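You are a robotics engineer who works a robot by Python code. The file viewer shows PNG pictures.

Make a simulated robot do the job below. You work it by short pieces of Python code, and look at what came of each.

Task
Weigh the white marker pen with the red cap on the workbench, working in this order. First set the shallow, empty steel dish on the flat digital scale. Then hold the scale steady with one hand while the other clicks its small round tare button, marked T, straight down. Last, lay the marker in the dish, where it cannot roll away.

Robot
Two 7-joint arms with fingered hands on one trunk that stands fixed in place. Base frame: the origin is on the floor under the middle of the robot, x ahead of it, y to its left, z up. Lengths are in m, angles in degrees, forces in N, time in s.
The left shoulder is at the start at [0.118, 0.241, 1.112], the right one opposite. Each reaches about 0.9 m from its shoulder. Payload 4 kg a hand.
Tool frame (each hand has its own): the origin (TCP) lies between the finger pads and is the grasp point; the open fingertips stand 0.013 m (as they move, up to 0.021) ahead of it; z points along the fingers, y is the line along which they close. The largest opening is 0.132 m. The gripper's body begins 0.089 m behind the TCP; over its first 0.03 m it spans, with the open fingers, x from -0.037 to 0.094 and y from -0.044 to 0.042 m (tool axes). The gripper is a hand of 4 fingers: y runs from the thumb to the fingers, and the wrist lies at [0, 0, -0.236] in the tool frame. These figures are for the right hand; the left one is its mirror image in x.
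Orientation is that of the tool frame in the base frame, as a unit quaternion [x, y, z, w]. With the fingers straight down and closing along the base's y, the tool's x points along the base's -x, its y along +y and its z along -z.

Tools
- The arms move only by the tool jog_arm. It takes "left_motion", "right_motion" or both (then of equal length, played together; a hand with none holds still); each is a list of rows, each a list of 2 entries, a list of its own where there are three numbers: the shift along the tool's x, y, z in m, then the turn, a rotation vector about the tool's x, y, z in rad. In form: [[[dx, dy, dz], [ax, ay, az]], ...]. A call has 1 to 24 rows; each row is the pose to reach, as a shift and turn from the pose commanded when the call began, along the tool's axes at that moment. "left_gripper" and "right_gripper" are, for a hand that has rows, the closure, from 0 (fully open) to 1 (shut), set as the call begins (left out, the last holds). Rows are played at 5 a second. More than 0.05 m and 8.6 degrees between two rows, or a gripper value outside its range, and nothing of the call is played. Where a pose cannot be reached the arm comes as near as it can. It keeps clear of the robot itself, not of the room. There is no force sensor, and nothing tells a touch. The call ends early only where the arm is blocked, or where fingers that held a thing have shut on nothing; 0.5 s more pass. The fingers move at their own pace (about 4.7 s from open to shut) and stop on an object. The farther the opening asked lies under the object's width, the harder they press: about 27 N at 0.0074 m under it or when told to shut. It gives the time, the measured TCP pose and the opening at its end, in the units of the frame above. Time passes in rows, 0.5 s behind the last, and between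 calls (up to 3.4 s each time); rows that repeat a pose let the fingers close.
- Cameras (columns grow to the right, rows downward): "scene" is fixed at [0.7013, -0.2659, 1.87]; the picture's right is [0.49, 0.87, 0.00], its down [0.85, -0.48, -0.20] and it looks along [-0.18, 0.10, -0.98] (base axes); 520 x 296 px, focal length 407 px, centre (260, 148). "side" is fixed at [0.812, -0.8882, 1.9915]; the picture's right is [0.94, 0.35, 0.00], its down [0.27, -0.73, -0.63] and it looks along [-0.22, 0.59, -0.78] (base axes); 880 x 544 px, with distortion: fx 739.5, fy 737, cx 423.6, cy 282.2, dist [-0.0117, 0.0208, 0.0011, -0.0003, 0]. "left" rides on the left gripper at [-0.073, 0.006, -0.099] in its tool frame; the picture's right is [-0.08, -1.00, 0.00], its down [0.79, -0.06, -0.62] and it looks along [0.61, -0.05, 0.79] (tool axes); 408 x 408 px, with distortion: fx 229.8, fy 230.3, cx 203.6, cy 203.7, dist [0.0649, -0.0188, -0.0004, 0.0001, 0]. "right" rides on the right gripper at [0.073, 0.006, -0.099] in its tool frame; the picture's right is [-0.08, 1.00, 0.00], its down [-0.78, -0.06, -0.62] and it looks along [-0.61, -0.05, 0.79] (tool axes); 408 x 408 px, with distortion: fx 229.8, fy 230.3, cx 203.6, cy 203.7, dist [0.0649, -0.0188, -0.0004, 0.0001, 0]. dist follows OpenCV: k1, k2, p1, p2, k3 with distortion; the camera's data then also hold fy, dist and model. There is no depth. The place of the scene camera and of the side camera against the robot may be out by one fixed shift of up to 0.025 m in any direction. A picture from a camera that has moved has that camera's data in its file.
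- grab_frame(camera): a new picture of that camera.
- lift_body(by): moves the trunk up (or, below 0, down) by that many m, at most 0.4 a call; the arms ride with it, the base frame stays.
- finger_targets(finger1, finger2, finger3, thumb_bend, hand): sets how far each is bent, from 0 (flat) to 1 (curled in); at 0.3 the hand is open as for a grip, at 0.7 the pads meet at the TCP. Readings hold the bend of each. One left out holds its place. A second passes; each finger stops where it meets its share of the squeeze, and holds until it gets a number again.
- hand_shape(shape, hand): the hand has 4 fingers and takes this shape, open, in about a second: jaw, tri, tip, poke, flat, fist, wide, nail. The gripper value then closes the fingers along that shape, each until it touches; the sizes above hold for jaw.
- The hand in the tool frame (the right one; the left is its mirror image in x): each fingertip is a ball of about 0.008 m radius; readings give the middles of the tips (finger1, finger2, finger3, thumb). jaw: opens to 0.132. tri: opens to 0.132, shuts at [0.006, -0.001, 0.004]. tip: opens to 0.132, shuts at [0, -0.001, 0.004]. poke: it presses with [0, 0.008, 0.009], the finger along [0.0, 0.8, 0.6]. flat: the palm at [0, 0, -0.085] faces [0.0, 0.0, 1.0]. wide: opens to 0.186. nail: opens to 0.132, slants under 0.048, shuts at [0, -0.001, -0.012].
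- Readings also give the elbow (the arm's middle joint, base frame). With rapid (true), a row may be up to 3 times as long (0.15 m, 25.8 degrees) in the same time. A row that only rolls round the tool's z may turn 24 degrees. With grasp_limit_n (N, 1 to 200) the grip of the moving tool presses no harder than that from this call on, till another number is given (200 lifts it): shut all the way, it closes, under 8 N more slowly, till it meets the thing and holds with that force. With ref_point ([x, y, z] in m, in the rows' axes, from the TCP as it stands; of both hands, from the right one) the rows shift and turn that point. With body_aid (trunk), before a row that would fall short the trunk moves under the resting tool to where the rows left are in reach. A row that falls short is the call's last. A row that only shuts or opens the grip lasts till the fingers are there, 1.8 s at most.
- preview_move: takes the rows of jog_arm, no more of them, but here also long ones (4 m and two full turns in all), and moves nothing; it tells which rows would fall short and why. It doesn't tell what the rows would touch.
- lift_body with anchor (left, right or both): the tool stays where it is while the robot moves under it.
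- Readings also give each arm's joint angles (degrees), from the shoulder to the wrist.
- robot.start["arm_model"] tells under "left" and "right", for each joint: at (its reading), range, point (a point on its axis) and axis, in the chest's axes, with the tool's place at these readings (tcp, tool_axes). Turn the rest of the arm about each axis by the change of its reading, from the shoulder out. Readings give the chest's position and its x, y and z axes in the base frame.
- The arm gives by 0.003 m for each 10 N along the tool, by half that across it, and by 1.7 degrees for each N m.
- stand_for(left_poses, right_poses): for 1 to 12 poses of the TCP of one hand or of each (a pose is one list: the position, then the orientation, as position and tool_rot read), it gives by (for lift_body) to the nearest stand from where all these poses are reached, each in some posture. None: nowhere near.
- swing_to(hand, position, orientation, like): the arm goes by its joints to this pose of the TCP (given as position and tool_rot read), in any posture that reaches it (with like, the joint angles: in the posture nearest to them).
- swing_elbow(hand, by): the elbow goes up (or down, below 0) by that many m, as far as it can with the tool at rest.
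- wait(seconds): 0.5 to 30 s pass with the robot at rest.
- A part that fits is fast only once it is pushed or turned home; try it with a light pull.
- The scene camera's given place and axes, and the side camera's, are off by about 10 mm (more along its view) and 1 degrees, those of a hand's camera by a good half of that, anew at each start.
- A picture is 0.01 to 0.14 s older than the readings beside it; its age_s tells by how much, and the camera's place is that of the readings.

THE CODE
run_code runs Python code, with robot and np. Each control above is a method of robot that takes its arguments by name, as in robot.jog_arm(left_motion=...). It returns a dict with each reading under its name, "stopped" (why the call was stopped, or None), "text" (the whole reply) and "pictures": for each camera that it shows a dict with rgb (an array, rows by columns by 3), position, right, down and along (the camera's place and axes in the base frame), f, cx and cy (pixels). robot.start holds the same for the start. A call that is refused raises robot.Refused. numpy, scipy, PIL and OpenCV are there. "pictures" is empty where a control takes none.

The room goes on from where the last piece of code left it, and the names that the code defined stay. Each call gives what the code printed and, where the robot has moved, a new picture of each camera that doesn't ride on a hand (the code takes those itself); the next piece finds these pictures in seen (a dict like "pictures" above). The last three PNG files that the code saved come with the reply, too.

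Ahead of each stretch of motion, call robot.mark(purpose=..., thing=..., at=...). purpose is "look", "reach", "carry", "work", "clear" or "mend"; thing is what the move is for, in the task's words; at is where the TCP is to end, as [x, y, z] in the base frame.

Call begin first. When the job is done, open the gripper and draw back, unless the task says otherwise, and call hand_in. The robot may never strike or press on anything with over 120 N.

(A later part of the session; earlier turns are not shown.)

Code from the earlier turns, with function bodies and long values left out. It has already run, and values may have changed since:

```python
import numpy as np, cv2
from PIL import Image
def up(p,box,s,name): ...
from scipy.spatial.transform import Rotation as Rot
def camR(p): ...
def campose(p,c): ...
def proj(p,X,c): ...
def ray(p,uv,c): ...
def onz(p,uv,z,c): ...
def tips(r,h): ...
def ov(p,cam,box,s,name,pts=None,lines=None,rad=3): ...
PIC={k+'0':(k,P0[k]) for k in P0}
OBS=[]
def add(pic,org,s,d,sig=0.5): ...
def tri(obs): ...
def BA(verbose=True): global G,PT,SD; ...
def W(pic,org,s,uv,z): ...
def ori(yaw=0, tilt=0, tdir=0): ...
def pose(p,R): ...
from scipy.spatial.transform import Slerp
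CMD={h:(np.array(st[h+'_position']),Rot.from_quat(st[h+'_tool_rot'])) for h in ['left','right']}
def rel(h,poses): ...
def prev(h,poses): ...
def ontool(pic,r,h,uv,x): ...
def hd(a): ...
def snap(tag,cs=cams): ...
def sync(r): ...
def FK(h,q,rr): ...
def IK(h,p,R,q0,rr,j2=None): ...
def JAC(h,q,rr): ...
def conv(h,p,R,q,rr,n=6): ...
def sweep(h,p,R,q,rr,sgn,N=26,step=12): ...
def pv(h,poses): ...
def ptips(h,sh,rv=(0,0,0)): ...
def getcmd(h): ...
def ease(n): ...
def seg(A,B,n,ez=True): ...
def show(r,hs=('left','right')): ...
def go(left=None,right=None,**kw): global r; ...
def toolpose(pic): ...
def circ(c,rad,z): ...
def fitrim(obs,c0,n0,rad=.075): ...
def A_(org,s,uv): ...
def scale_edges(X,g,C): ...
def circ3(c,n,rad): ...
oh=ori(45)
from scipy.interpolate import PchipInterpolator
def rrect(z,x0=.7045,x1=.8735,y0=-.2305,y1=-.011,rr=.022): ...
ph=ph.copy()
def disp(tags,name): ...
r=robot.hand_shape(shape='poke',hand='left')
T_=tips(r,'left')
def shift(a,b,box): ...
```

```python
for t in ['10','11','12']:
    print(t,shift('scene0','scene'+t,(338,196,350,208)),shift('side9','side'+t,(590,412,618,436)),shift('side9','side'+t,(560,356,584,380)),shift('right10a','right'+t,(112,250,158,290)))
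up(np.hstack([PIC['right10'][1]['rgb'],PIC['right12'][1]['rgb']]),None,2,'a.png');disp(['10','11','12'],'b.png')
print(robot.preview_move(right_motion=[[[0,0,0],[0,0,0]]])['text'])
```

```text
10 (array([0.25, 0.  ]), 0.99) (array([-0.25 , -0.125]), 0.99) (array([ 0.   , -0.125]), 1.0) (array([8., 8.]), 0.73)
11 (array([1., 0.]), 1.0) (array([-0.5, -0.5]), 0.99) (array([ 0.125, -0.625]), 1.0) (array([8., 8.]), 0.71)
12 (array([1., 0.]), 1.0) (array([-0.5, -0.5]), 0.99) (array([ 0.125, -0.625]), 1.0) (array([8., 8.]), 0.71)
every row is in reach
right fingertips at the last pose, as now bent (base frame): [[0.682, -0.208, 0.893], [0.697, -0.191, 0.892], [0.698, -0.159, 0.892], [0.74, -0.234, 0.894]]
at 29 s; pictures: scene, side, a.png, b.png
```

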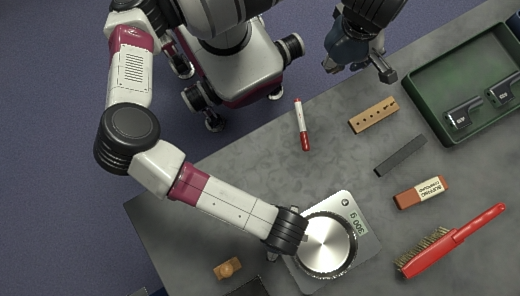

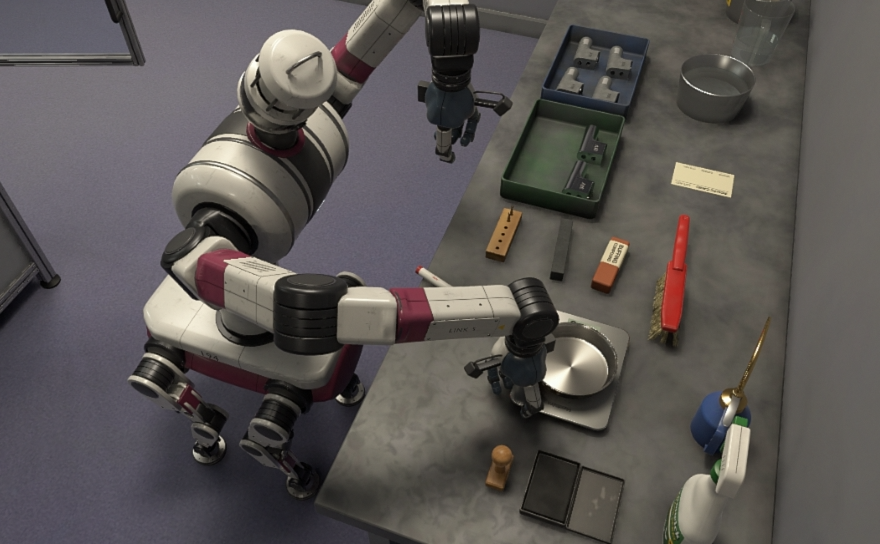

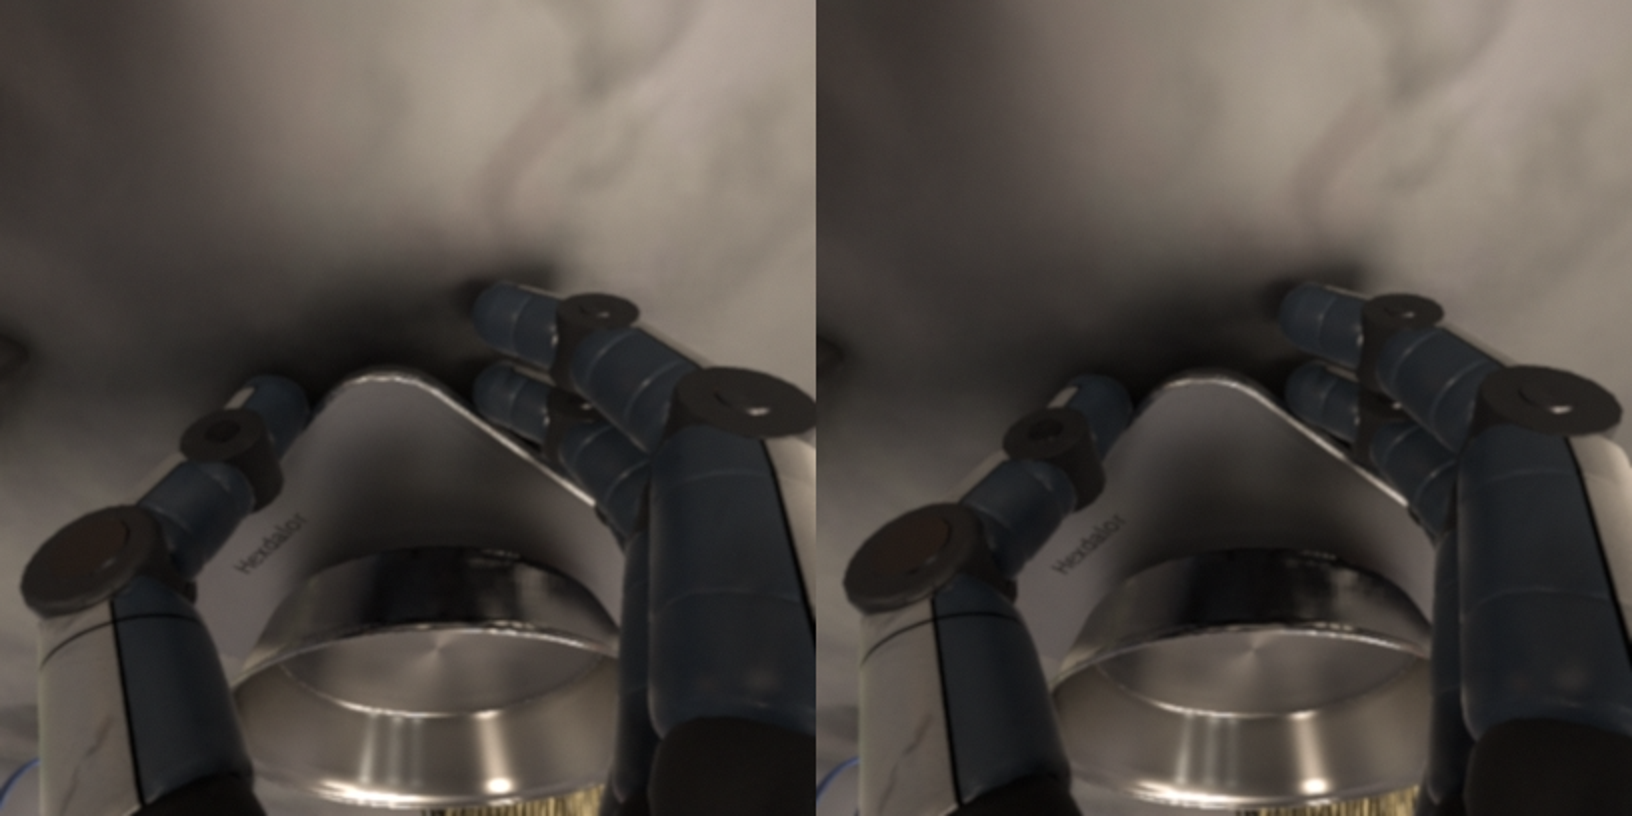

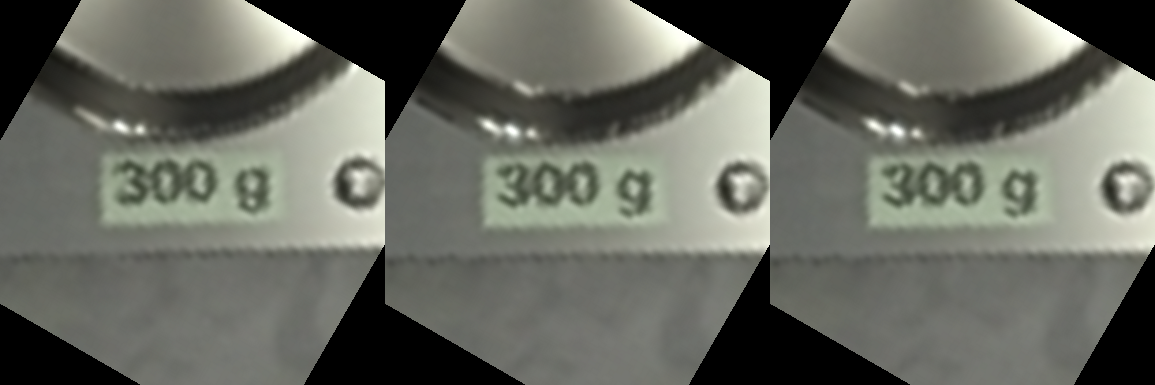

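```python
Tb=W('scene0',(260,80),5,[(425,611)],.900)[0];print(Tb)
ol=ori(0,25,-90);tip=np.array([0,0,.0044])
def lpose(h): return (Tb+[0,0,.009+h]-ol.apply(tip),ol)
A=CMD['left'];B=lpose(.06)
rows=seg(A,B,14);ss=ease(14)
rows=[(A[0]+(B[0]-A[0])*[1-(1-s)**1.5,1-(1-s)**1.5,s**1.2],R_) for s,(p_,R_) in zip(ss,rows)]
print(pv('left',rows+[lpose(-.005)]))
robot.mark(purpose='reach',thing='tare button',at=[float(v) for v in lpose(0)[0]])
go(left=rows);show(r,['right'])
snap('13')
T_=tips(r,'left');print(T_.round(4),shift('scene0','scene13',(338,196,350,208)),shift('side9','side13',(590,412,618,436)),shift('side9','side13',(560,356,584,380)))
ov(PIC['left13'][1],'left',None,2.5,'a.png',np.r_[T_,[Tb]],[rrect(.8975)])
ov(PIC['side13'][1],'side',(480,220,640,380),6,'b.png',np.r_[T_,[Tb]])
ov(PIC['scene13'][1],'scene',(300,150,420,260),8,'c.png',np.r_[T_,[Tb]])
```

```text
[ 0.73484254 -0.0331542   0.9       ]
every row is in reach
t 32.0 stopped None
  left_position: [0.7347, -0.0302, 0.975]
  left_tool_rot: [0.0, 0.976, -0.216, 0.003]
  left_opening: 0.0003
  left_shape: poke
  left_bend: [0.81, 0.8, 0.81, 0.34]
  left_fingertips: [[-0.0231, 0.011, -0.0326], [-0.0002, 0.0107, -0.0326], [0.0229, 0.0112, -0.0336], [-0.0002, 0.0, 0.0044]]
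  left_joint angles: [135.6, 8.7, 72.7, 54.4, -46.8, -74.2, 130.3]
  left_elbow: [0.4834, 0.265, 1.1701]
  left joints allow a turn about the tool's z of: [310.0, -70.0]
  trunk travel left (down, up): [-0.076, 0.275]
  chest position: [0.1394, 0.001, 1.0655]
t 32.0 stopped None
  right_position: [0.7138, -0.2086, 0.8969]
  right_tool_rot: [-0.383, 0.924, -0.002, -0.001]
  right_opening: 0.0477
  right_shape: jaw
  right_bend: [0.63, 0.62, 0.49, 0.54]
  right_fingertips: [[0.0227, 0.0191, 0.0041], [0.0001, 0.021, 0.005], [-0.0228, 0.0435, 0.0054], [-0.0001, -0.0374, 0.0034]]
  right_joint angles: [144.7, 25.2, 50.1, 74.7, -56.3, -75.1, -99.7]
  right_elbow: [0.4457, -0.3645, 1.1979]
  left joints allow a turn about the tool's z of: [310.0, -70.0]
  trunk travel left (down, up): [-0.076, 0.275]
  chest position: [0.1394, 0.001, 1.0655]
[[ 0.7576 -0.0064  1.    ]
 [ 0.7347 -0.0067  1.    ]
 [ 0.7116 -0.0059  1.0006]
 [ 0.7349 -0.0321  0.971 ]] (array([ 4.  , -2.75]), 0.52) (array([-0.5 , -0.75]), 0.99) (array([ 0.375, -0.875]), 1.0)
at 32 s; pictures: scene, side, a.png, b.png, c.png
```

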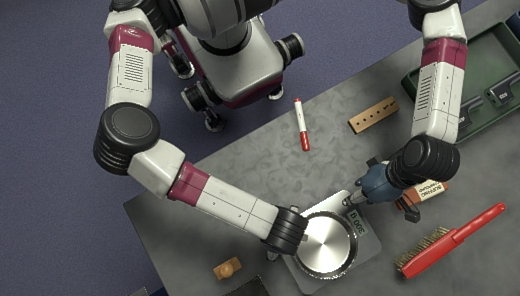

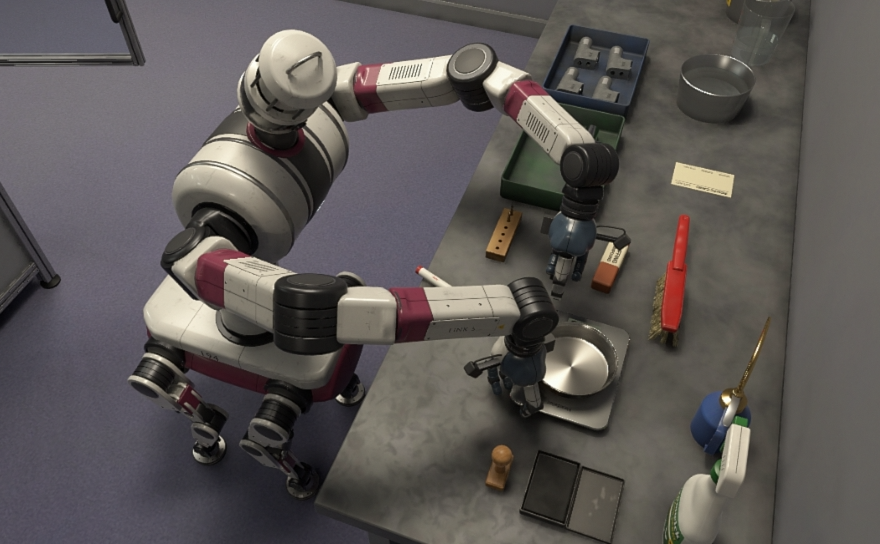

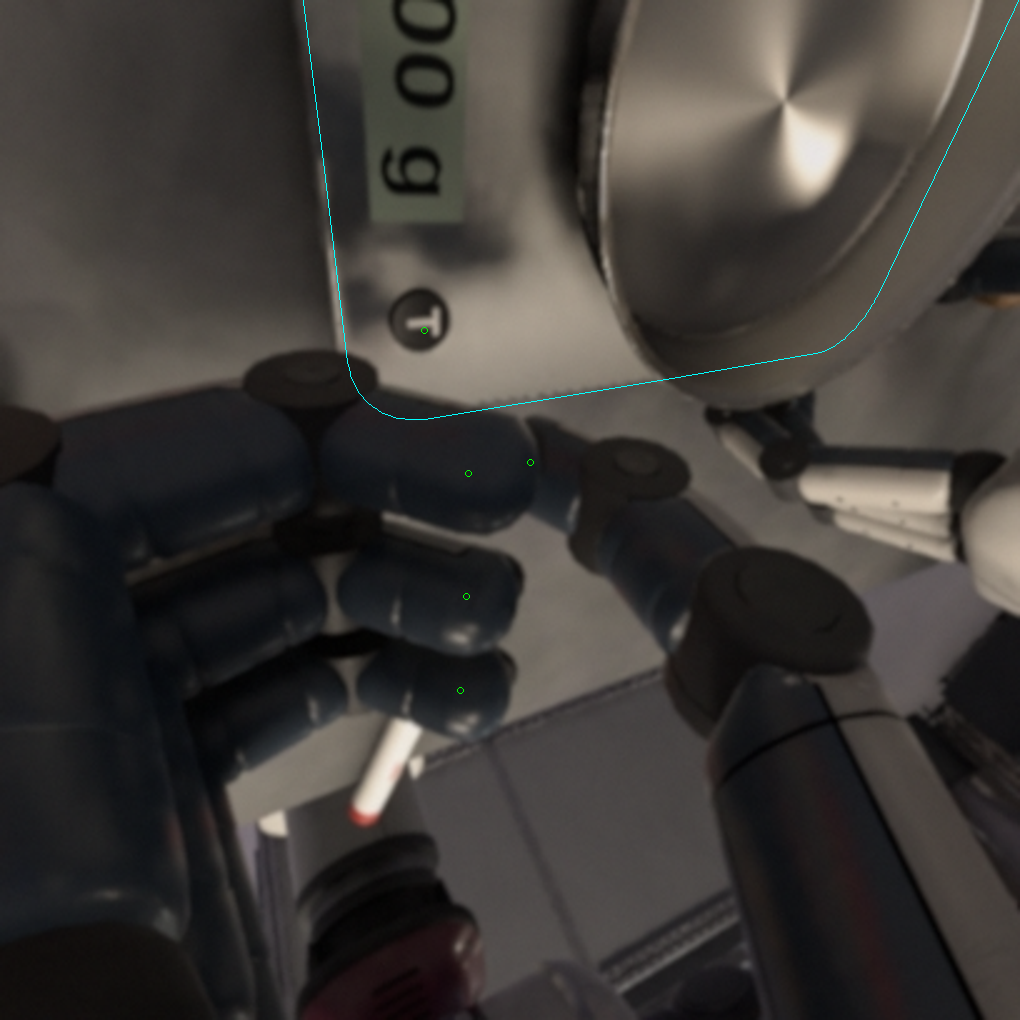

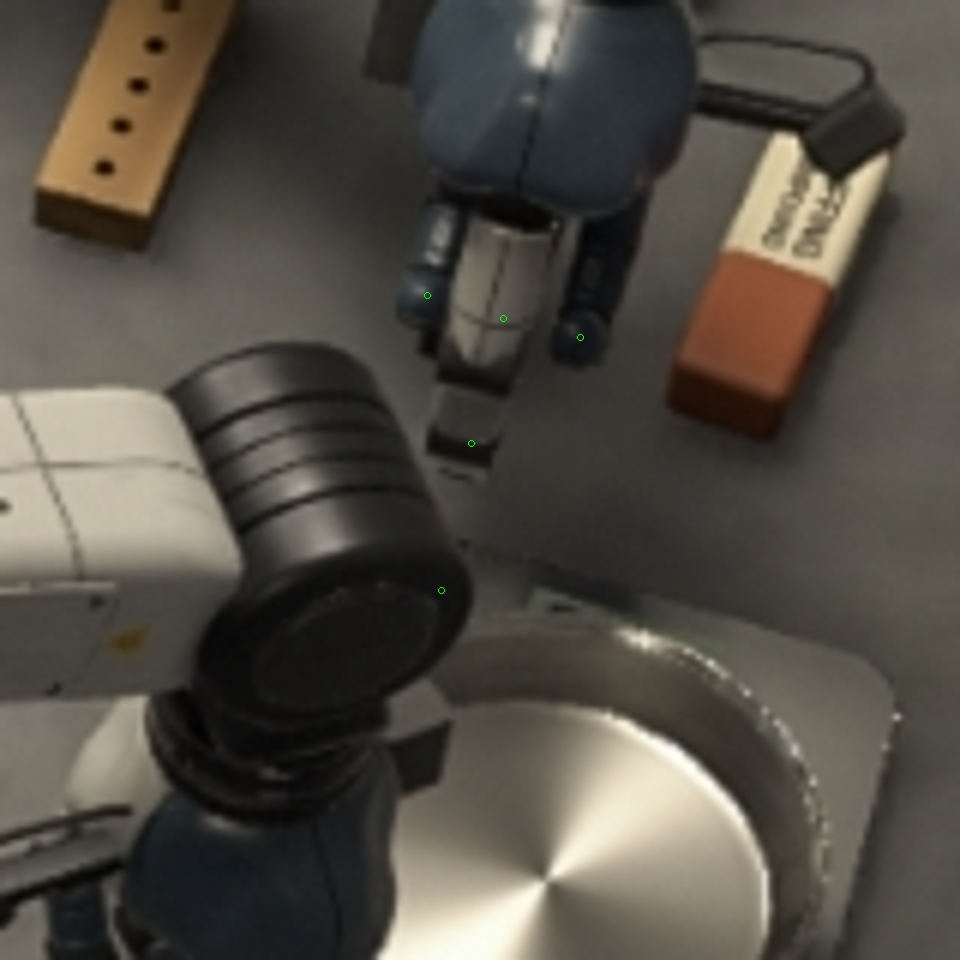

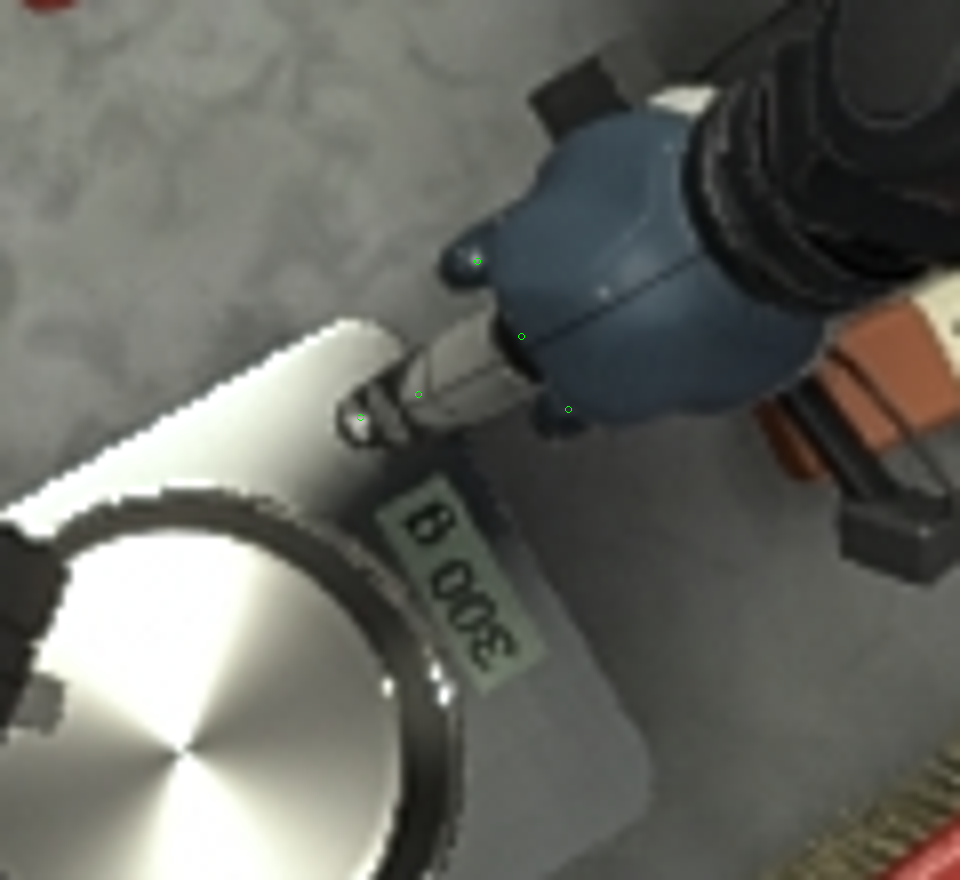

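```python
print(toolpose('left13')[0],CMD['left'][0])
for z in [.898,.900,.902]: print(W('left13',(0,0),2.5,[(422,321),(420,289),(420,351)],z).round(4).tolist(),W('scene13',(300,150),8,[(362,419)],z).round(4))
for a,b in [((422,321),(362,419)),((372,222),(441,473)),((462,222),(373,512)),((785,103),(183,752))]:
    print(tri([('left13',np.array(a)/2.5),('scene13',A_((300,150),8,b))]).round(4))
print(tri([('left13',np.array((785,103))/2.5),('right13',np.array((1257-816,652))/2)]).round(4),tri([('side13',A_((480,220),6,(548,880))),('scene13',A_((300,150),8,(183,752)))]).round(4))
up(PIC['left13'][1],(130,90,210,160),12,'a.png')
```

```text
[ 0.73343149 -0.0305723   0.97396276] [ 0.73484254 -0.03129468  0.97298775]
[[0.7367, -0.0331, 0.898], [0.7456, -0.0328, 0.898], [0.7278, -0.0322, 0.898]] [[ 0.7356 -0.0324  0.898 ]]
[[0.7375, -0.0325, 0.9], [0.7463, -0.0322, 0.9], [0.7287, -0.0316, 0.9]] [[ 0.7355 -0.0329  0.9   ]]
[[0.7383, -0.0318, 0.902], [0.747, -0.0316, 0.902], [0.7297, -0.031, 0.902]] [[ 0.7354 -0.0333  0.902 ]]
[ 0.7361 -0.0328  0.8978]
[ 0.7616 -0.0208  0.897 ]
[ 0.7611 -0.0448  0.8976]
[ 0.79   -0.1323  0.9115]
[ 0.7893 -0.1328  0.9098] [ 0.7897 -0.1319  0.9086]
at 32 s; pictures: a.png
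```

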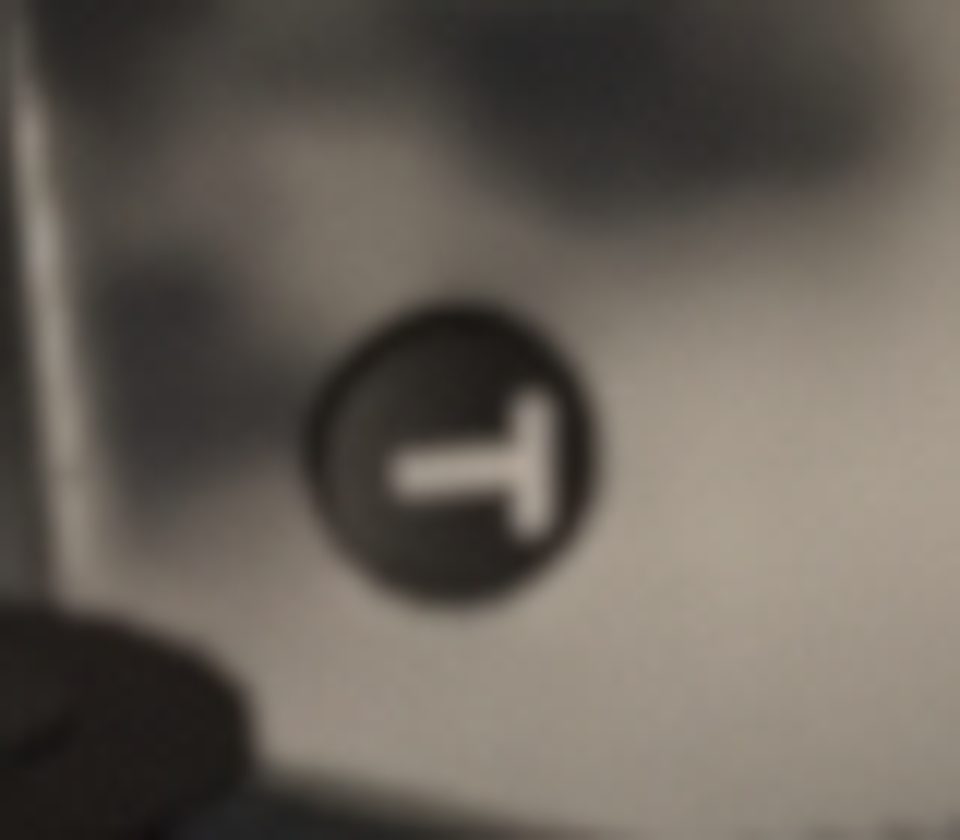

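```python
Tb=np.array([.7372,-.0326,.900])
robot.mark(purpose='work',thing='tare button',at=[float(v) for v in lpose(-.0065)[0]])
go(left=[lpose(h) for h in [.048,.031,.016,.007,.002,-.002,-.005,-.0065,-.0063,-.001,.010,.025]]);show(r,['right'])
snap('14')
disp(['13','14'],'b.png');up(PIC['left14'][1],None,2,'a.png');up(PIC['right14'][1],None,2,'c.png')
```

```text
t 34.8 stopped None
  left_position: [0.737, -0.0316, 0.9385]
  left_tool_rot: [0.0, 0.976, -0.216, 0.003]
  left_opening: 0.0003
  left_shape: poke
  left_bend: [0.81, 0.8, 0.81, 0.34]
  left_fingertips: [[-0.0231, 0.011, -0.0326], [-0.0002, 0.0107, -0.0326], [0.0229, 0.0112, -0.0336], [-0.0002, 0.0, 0.0044]]
  left_joint angles: [133.2, 9.0, 71.1, 55.9, -47.5, -70.6, 129.7]
  left_elbow: [0.4881, 0.2661, 1.1539]
  left joints allow a turn about the tool's z of: [310.0, -70.0]
  trunk travel left (down, up): [-0.076, 0.275]
  chest position: [0.1393, -0.0001, 1.0641]
t 34.8 stopped None
  right_position: [0.7123, -0.2084, 0.897]
  right_tool_rot: [-0.383, 0.924, -0.002, -0.002]
  right_opening: 0.0472
  right_shape: jaw
  right_bend: [0.63, 0.62, 0.49, 0.54]
  right_fingertips: [[0.0227, 0.0191, 0.0041], [0.0001, 0.021, 0.005], [-0.023, 0.0416, 0.0056], [-0.0001, -0.0374, 0.0034]]
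  right_joint angles: [145.0, 25.2, 50.2, 74.9, -56.3, -75.1, -99.7]
  right_elbow: [0.4457, -0.3645, 1.1979]
  left joints allow a turn about the tool's z of: [310.0, -70.0]
  trunk travel left (down, up): [-0.076, 0.275]
  chest position: [0.1393, -0.0001, 1.0641]
at 35 s; pictures: scene, side, b.png, a.png, c.png
```

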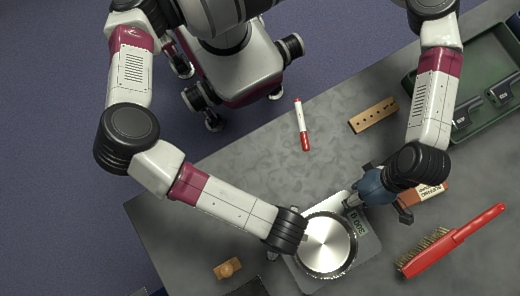

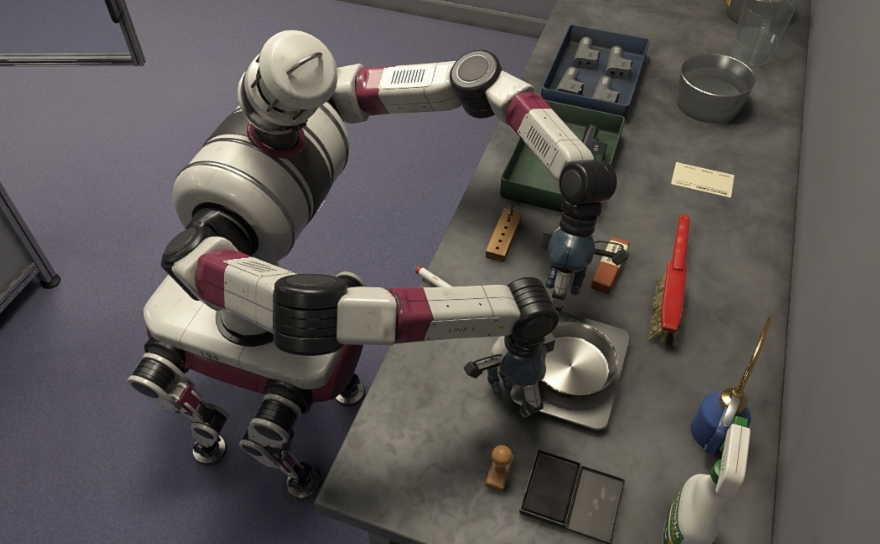

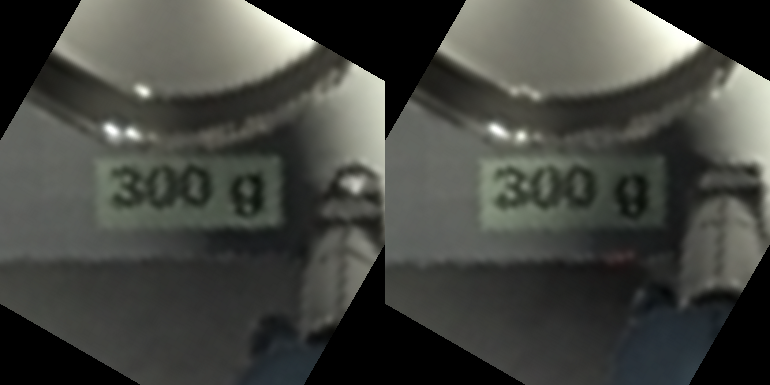

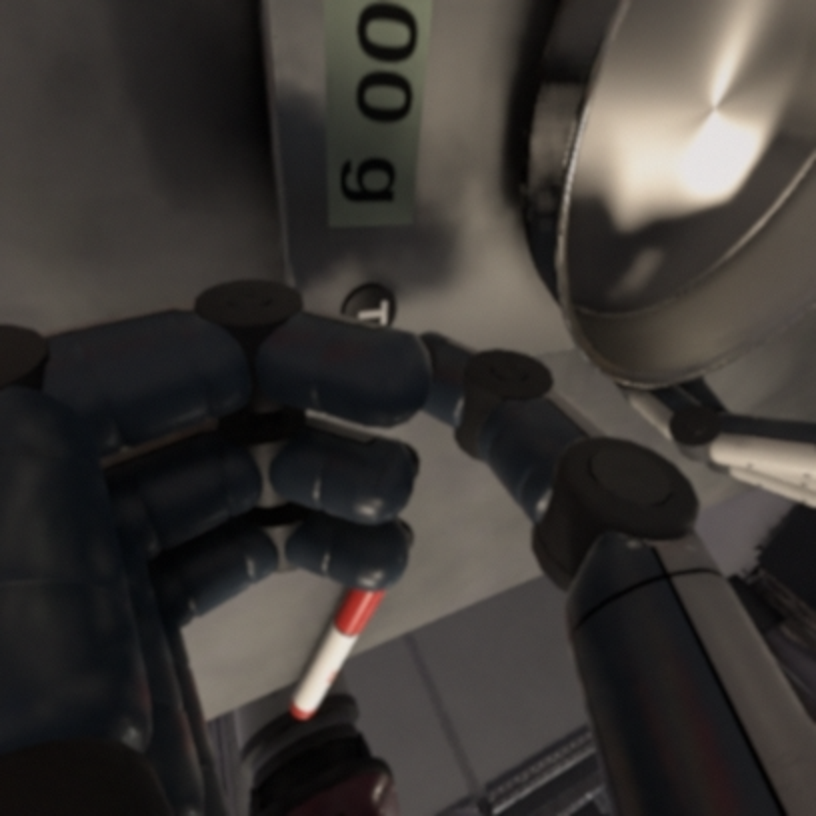

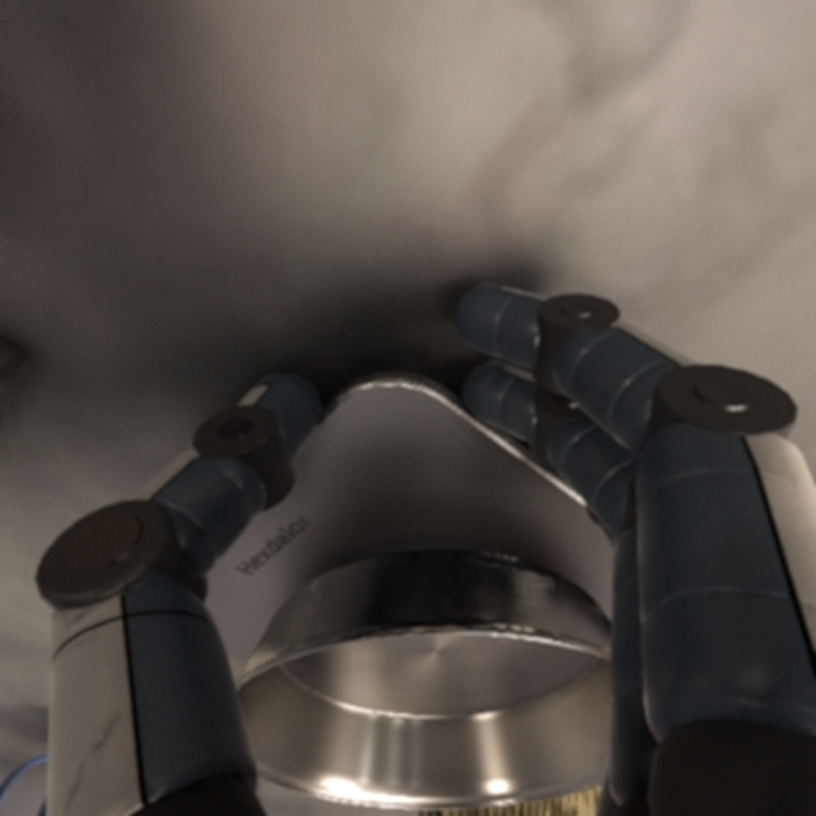

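```python
r=robot.wait(seconds=1.0)
snap('15')
disp(['13','14','15'],'b.png')
print(toolpose('left14')[0],toolpose('left15')[0],CMD['left'][0])
for z in [.896,.900]: print(W('left14',(0,0),2,[(373,312)],z).round(4))
for a,b in [((329,227),(441,473)),((412,225),(373,512)),((715,108),(183,752))]:
    print(tri([('left14',np.array(a)/2),('scene13',A_((300,150),8,b))]).round(4))
for z in [.894,.897,.900]:
    print(z,W('left14',(0,0),2,[(329,227),(412,225)],z).round(4).tolist(),W('left13',(0,0),2.5,[(372,222),(462,222)],z).round(4).tolist())
print(tri([('left14',np.array((715,108))/2),('right14',np.array((437,652))/2)]).round(4))
T_=tips(r,'left');print(T_)
ov(PIC['side15'][1],'side',(520,250,620,350),9,'a.png',np.r_[T_,[Tb]])
ov(PIC['left15'][1],'left',(150,120,300,250),7,'c.png',np.r_[T_,[Tb]])
```

```text
[ 0.73721035 -0.03234372  0.93745246] [ 0.73700875 -0.03254624  0.93785513] [ 0.7372     -0.03074048  0.93798775]
[[ 0.7358 -0.035   0.896 ]]
[[ 0.738  -0.0334  0.9   ]]
[ 0.7619 -0.021   0.8966]
[ 0.7613 -0.045   0.8979]
[ 0.7906 -0.1323  0.911 ]
0.894 [[0.7619, -0.0223, 0.894], [0.7608, -0.0474, 0.894]] [[0.7616, -0.0219, 0.894], [0.761, -0.0466, 0.894]]
0.897 [[0.7629, -0.0215, 0.897], [0.7619, -0.0459, 0.897]] [[0.7623, -0.0212, 0.897], [0.7617, -0.0454, 0.897]]
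0.9 [[0.7639, -0.0206, 0.9], [0.7629, -0.0444, 0.9]] [[0.763, -0.0205, 0.9], [0.7625, -0.0442, 0.9]]
[ 0.7908 -0.1333  0.9097]
[[ 0.7597228  -0.00804161  0.96394903]
 [ 0.73682282 -0.00834329  0.96394141]
 [ 0.71371803 -0.00749799  0.96450166]
 [ 0.73702578 -0.03365633  0.93491214]]
at 36 s; pictures: scene, side, b.png, a.png, c.png
```

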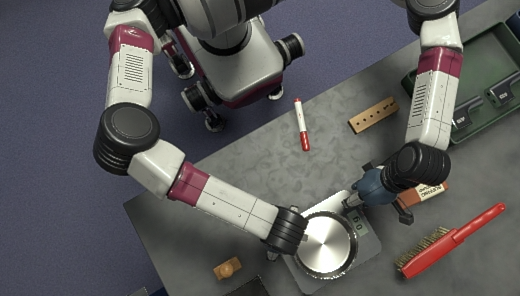

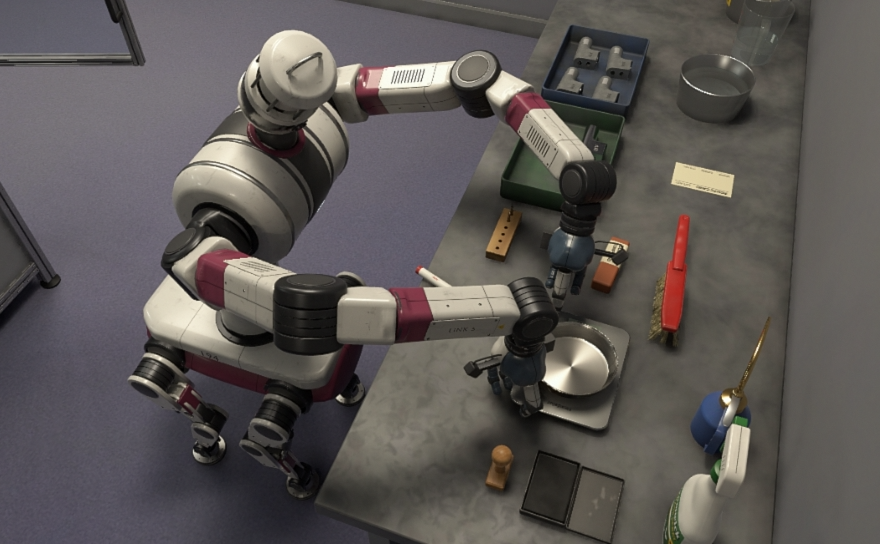

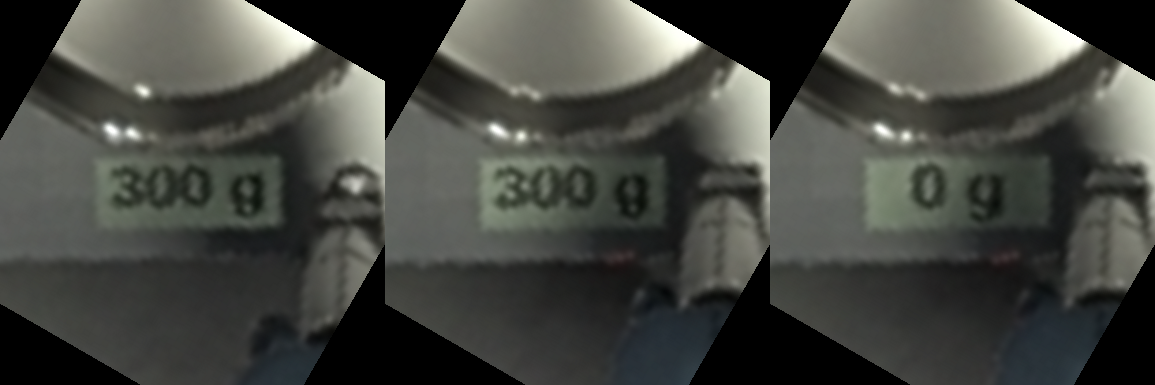

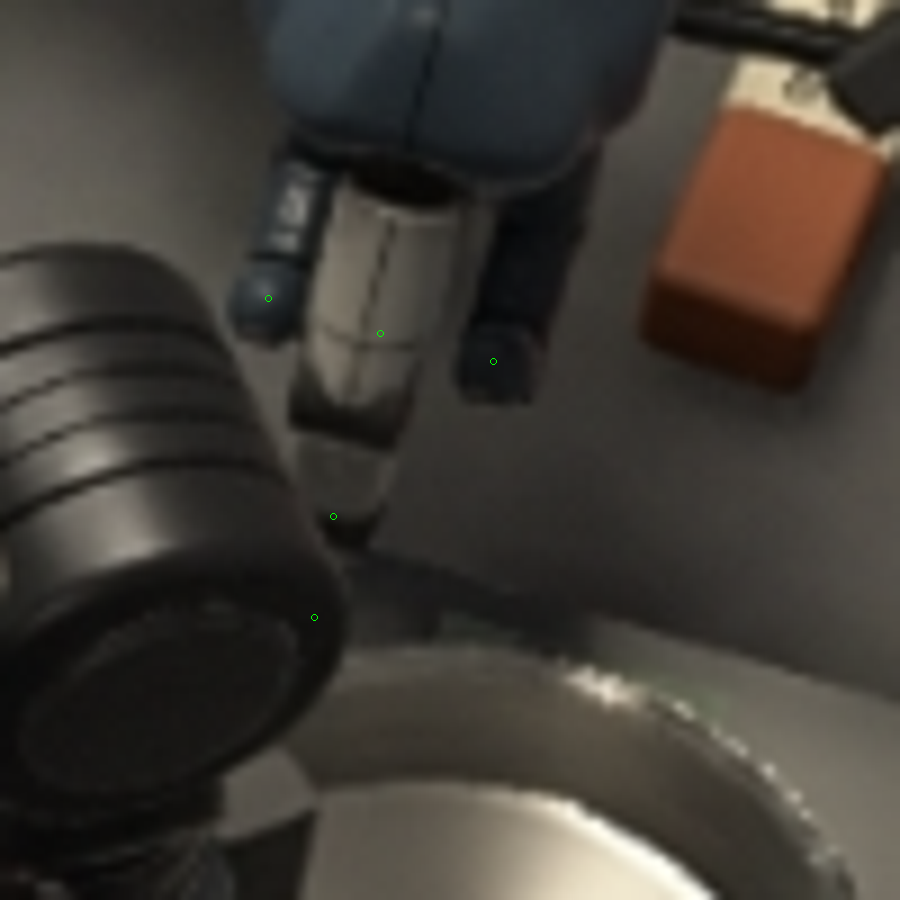

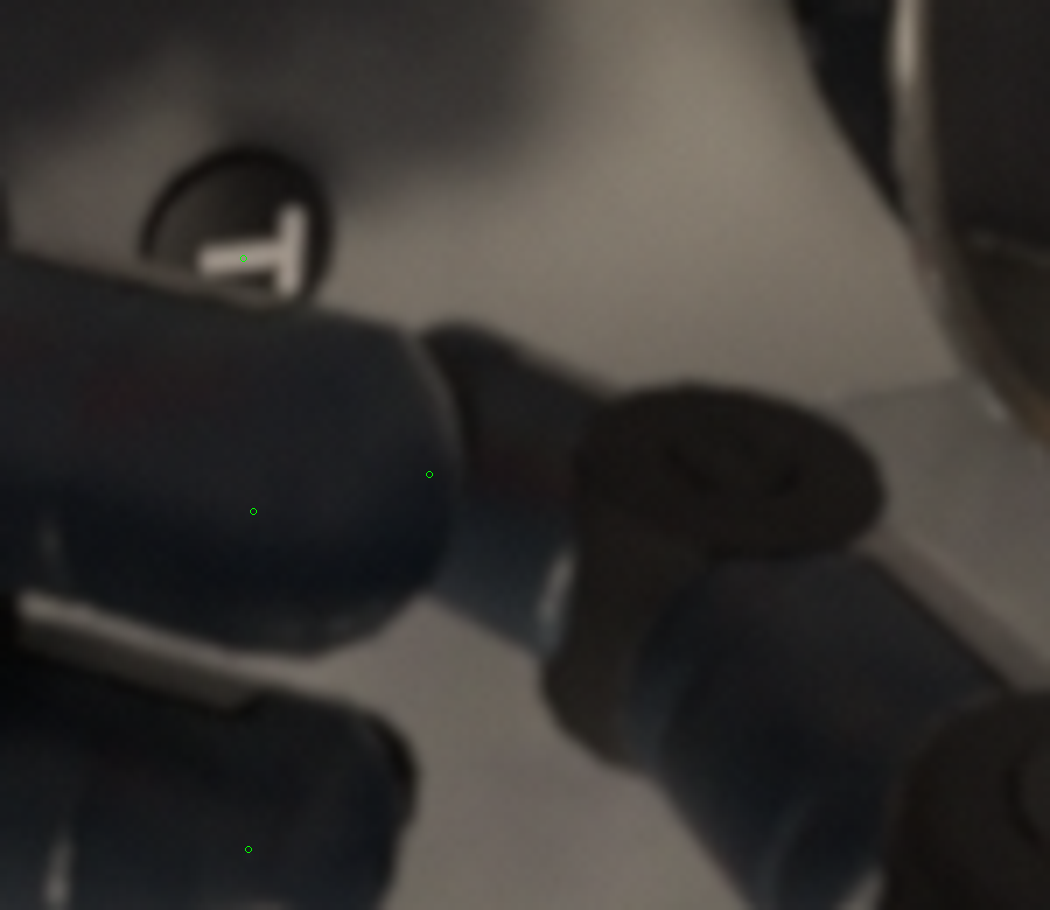

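```python
add('left14',(0,0),2,dict(mk_end=(303,709),mk_mid=(345,631)),1.2)
add('left11',(0,0),2.5,dict(mk_mid=(636,135),mk_end=(564,278),mk_cap=(693,21),w1=(422,32)),0.8)
for n in ['mk_end','mk_mid','mk_cap']: print(n,tri([(o[0],o[2]) for o in OBS if isinstance(o[1],str) and o[1]==n]).round(4))
A=CMD['left'];B=(np.array([.66,.20,1.07]),ori(0,20,-90));ss=ease(10)
Lrows=[(A[0]+(B[0]-A[0])*[s**1.3,s**1.3,1-(1-s)**1.5],R_) for s,(p_,R_) in zip(ss,seg(A,B,10))]
MK=np.array([.518,-.0212,.890]);om=ori(-20.4);DC=np.array([.7905,-.1327,.909]);op=ori(-65,10,25)
ch=[(ph+[0,0,.04],oh)]+seg((ph+[0,0,.06],oh),(MK+[0,0,.06],om),8)+[(MK+[0,0,.005],om)]+seg((MK+[0,0,.06],om),(DC+[0,0,.07],op),8)+[(DC+[0,0,.015],op)]
print(robot.preview_move(right_motion=rel('right',ch),left_motion=rel('left',[B]*len(ch)))['text'])
robot.mark(purpose='clear',thing='tare button and digital scale',at=[float(v) for v in B[0]])
go(left=Lrows,right=[(ph,oh)]*10,right_gripper=0.38)
snap('16')
disp(['15','16'],'b.png');up(PIC['right16'][1],None,2,'c.png')
```

```text
mk_end [0.461  0.0017 0.8942]
mk_mid [ 0.5352 -0.0269  0.8931]
mk_cap [ 0.5811 -0.0455  0.8913]
every row is in reach
left fingertips at the last pose, as now bent (base frame): [[0.683, 0.222, 1.098], [0.66, 0.222, 1.098], [0.637, 0.222, 1.098], [0.66, 0.199, 1.067]]
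right fingertips at the last pose, as now bent (base frame): [[0.798, -0.103, 0.923], [0.81, -0.123, 0.923], [0.839, -0.135, 0.925], [0.758, -0.148, 0.914]]
t 38.2 stopped None
  left_position: [0.6607, 0.2003, 1.0704]
  left_tool_rot: [0.002, 0.984, -0.176, 0.0]
  left_opening: 0.0003
  left_shape: poke
  left_bend: [0.81, 0.8, 0.81, 0.34]
  left_fingertips: [[-0.0231, 0.011, -0.0326], [-0.0002, 0.0107, -0.0326], [0.0229, 0.0112, -0.0336], [-0.0002, 0.0, 0.0044]]
  left_joint angles: [151.9, 39.1, 69.8, 76.4, -47.3, -89.1, 126.0]
  left_elbow: [0.39, 0.4334, 1.2168]
  right_position: [0.7135, -0.2068, 0.8979]
  right_tool_rot: [-0.383, 0.924, -0.001, 0.001]
  right_opening: 0.0833
  right_shape: jaw
  right_bend: [0.46, 0.45, 0.45, 0.44]
  right_fingertips: [[0.023, 0.0479, 0.005], [-0.0008, 0.0489, 0.0045], [-0.0235, 0.0499, 0.0054], [-0.0002, -0.0512, 0.0042]]
  right_joint angles: [144.8, 25.1, 50.2, 74.6, -56.2, -75.0, -99.7]
  right_elbow: [0.4457, -0.3645, 1.1979]
  left joints allow a turn about the tool's z of: [310.0, -60.0]
  right joints allow a turn about the tool's z of: [320.0, -70.0]
  trunk travel left (down, up): [-0.076, 0.275]
  chest position: [0.1391, 0.0001, 1.0645]
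at 38 s; pictures: scene, side, b.png, c.png
```

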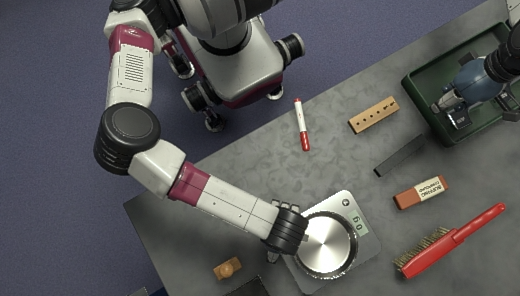

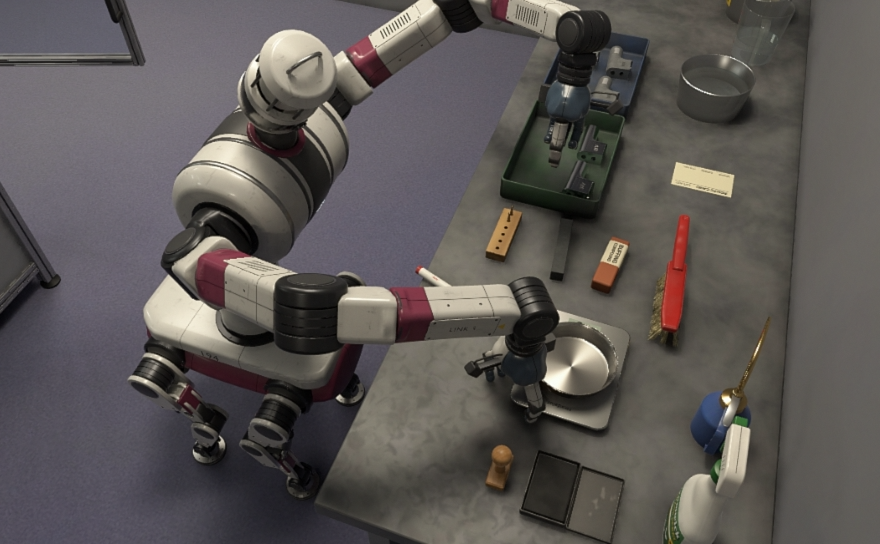

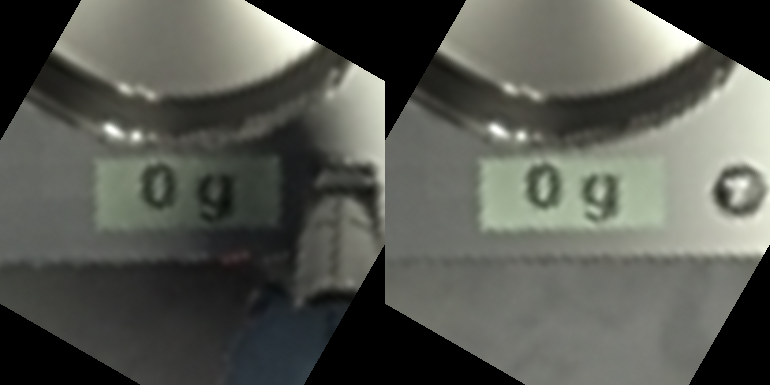

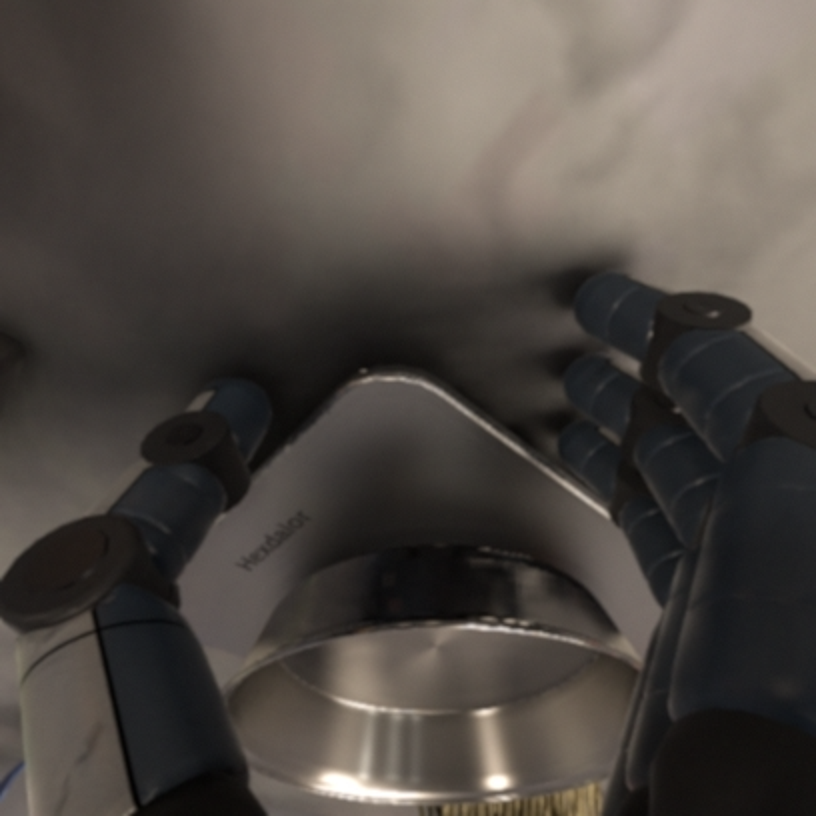

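```python
A=CMD['right'];N=16
kp=PchipInterpolator([0,1,3,7,12,N],np.array([A[0],A[0]+[-.005,-.004,.010],A[0]+[-.028,-.006,.038],[.615,-.150,.965],[.532,-.042,.962],MK+[0,0,.045]]))
sl=Slerp([0,1],Rot.concatenate([A[1],om]));ks=PchipInterpolator([0,1,3,13,N],[0,.0,.08,.94,1])
rows=[(kp(i),sl(float(np.clip(ks(i),0,1)))) for i in range(1,N+1)]
rim=circ(DC,.075,.939);cl=[]
for i,(p_,R_) in enumerate(rows):
    y=max(.05-.014*.2*(i+2),.028)
    T_=p_+R_.apply([[-.023,y,.005],[0,-y,.004],[-.023,y+.008,-.017],[0,-y-.008,-.017],[-.023,.054,-.044],[0,-.054,-.044]])
    cl.append((np.linalg.norm(T_[:,None]-rim[None],axis=2).min()-.012).round(3))
print(cl);assert min(cl)>.008
robot.mark(purpose='reach',thing='marker pen',at=[float(v) for v in MK+[0,0,.006]])
go(right=rows,right_gripper=0.70,grasp_limit_n=10)
snap('17')
T_=tips(r,'right');print(T_.round(4),toolpose('right17')[0])
ov(PIC['right17'][1],'right',None,2.5,'a.png',np.r_[T_,[MK]])
ov(PIC['side17'][1],'side',(390,210,510,330),8,'b.png',np.r_[T_,[MK]])
```

```text
[np.float64(0.023), np.float64(0.026), np.float64(0.032), np.float64(0.04), np.float64(0.051), np.float64(0.064), np.float64(0.078), np.float64(0.095), np.float64(0.116), np.float64(0.139), np.float64(0.158), np.float64(0.17), np.float64(0.176), np.float64(0.182), np.float64(0.185), np.float64(0.187)]
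t 41.8 stopped None
  right_position: [0.5168, -0.0212, 0.9337]
  right_tool_rot: [0.178, 0.984, -0.002, 0.002]
  right_opening: 0.0397
  right_shape: jaw
  right_bend: [0.58, 0.58, 0.59, 0.58]
  right_fingertips: [[0.024, 0.026, 0.0048], [-0.0002, 0.0284, 0.005], [-0.0227, 0.0271, 0.0048], [-0.0002, -0.029, 0.0028]]
  right_joint angles: [155.3, 15.8, 64.3, 108.1, -54.7, -69.2, 7.1]
  right_elbow: [0.421, -0.3076, 1.2682]
  right joints allow a turn about the tool's z of: [180.0, -190.0]
  trunk travel left (down, up): [-0.076, 0.275]
  chest position: [0.1384, -0.0005, 1.0659]
[[ 0.5034  0.0115  0.9287]
 [ 0.527   0.0053  0.9286]
 [ 0.5476 -0.0038  0.9289]
 [ 0.5068 -0.0484  0.931 ]] [ 0.51563752 -0.02178067  0.93314654]
at 42 s; pictures: scene, side, a.png, b.png
```

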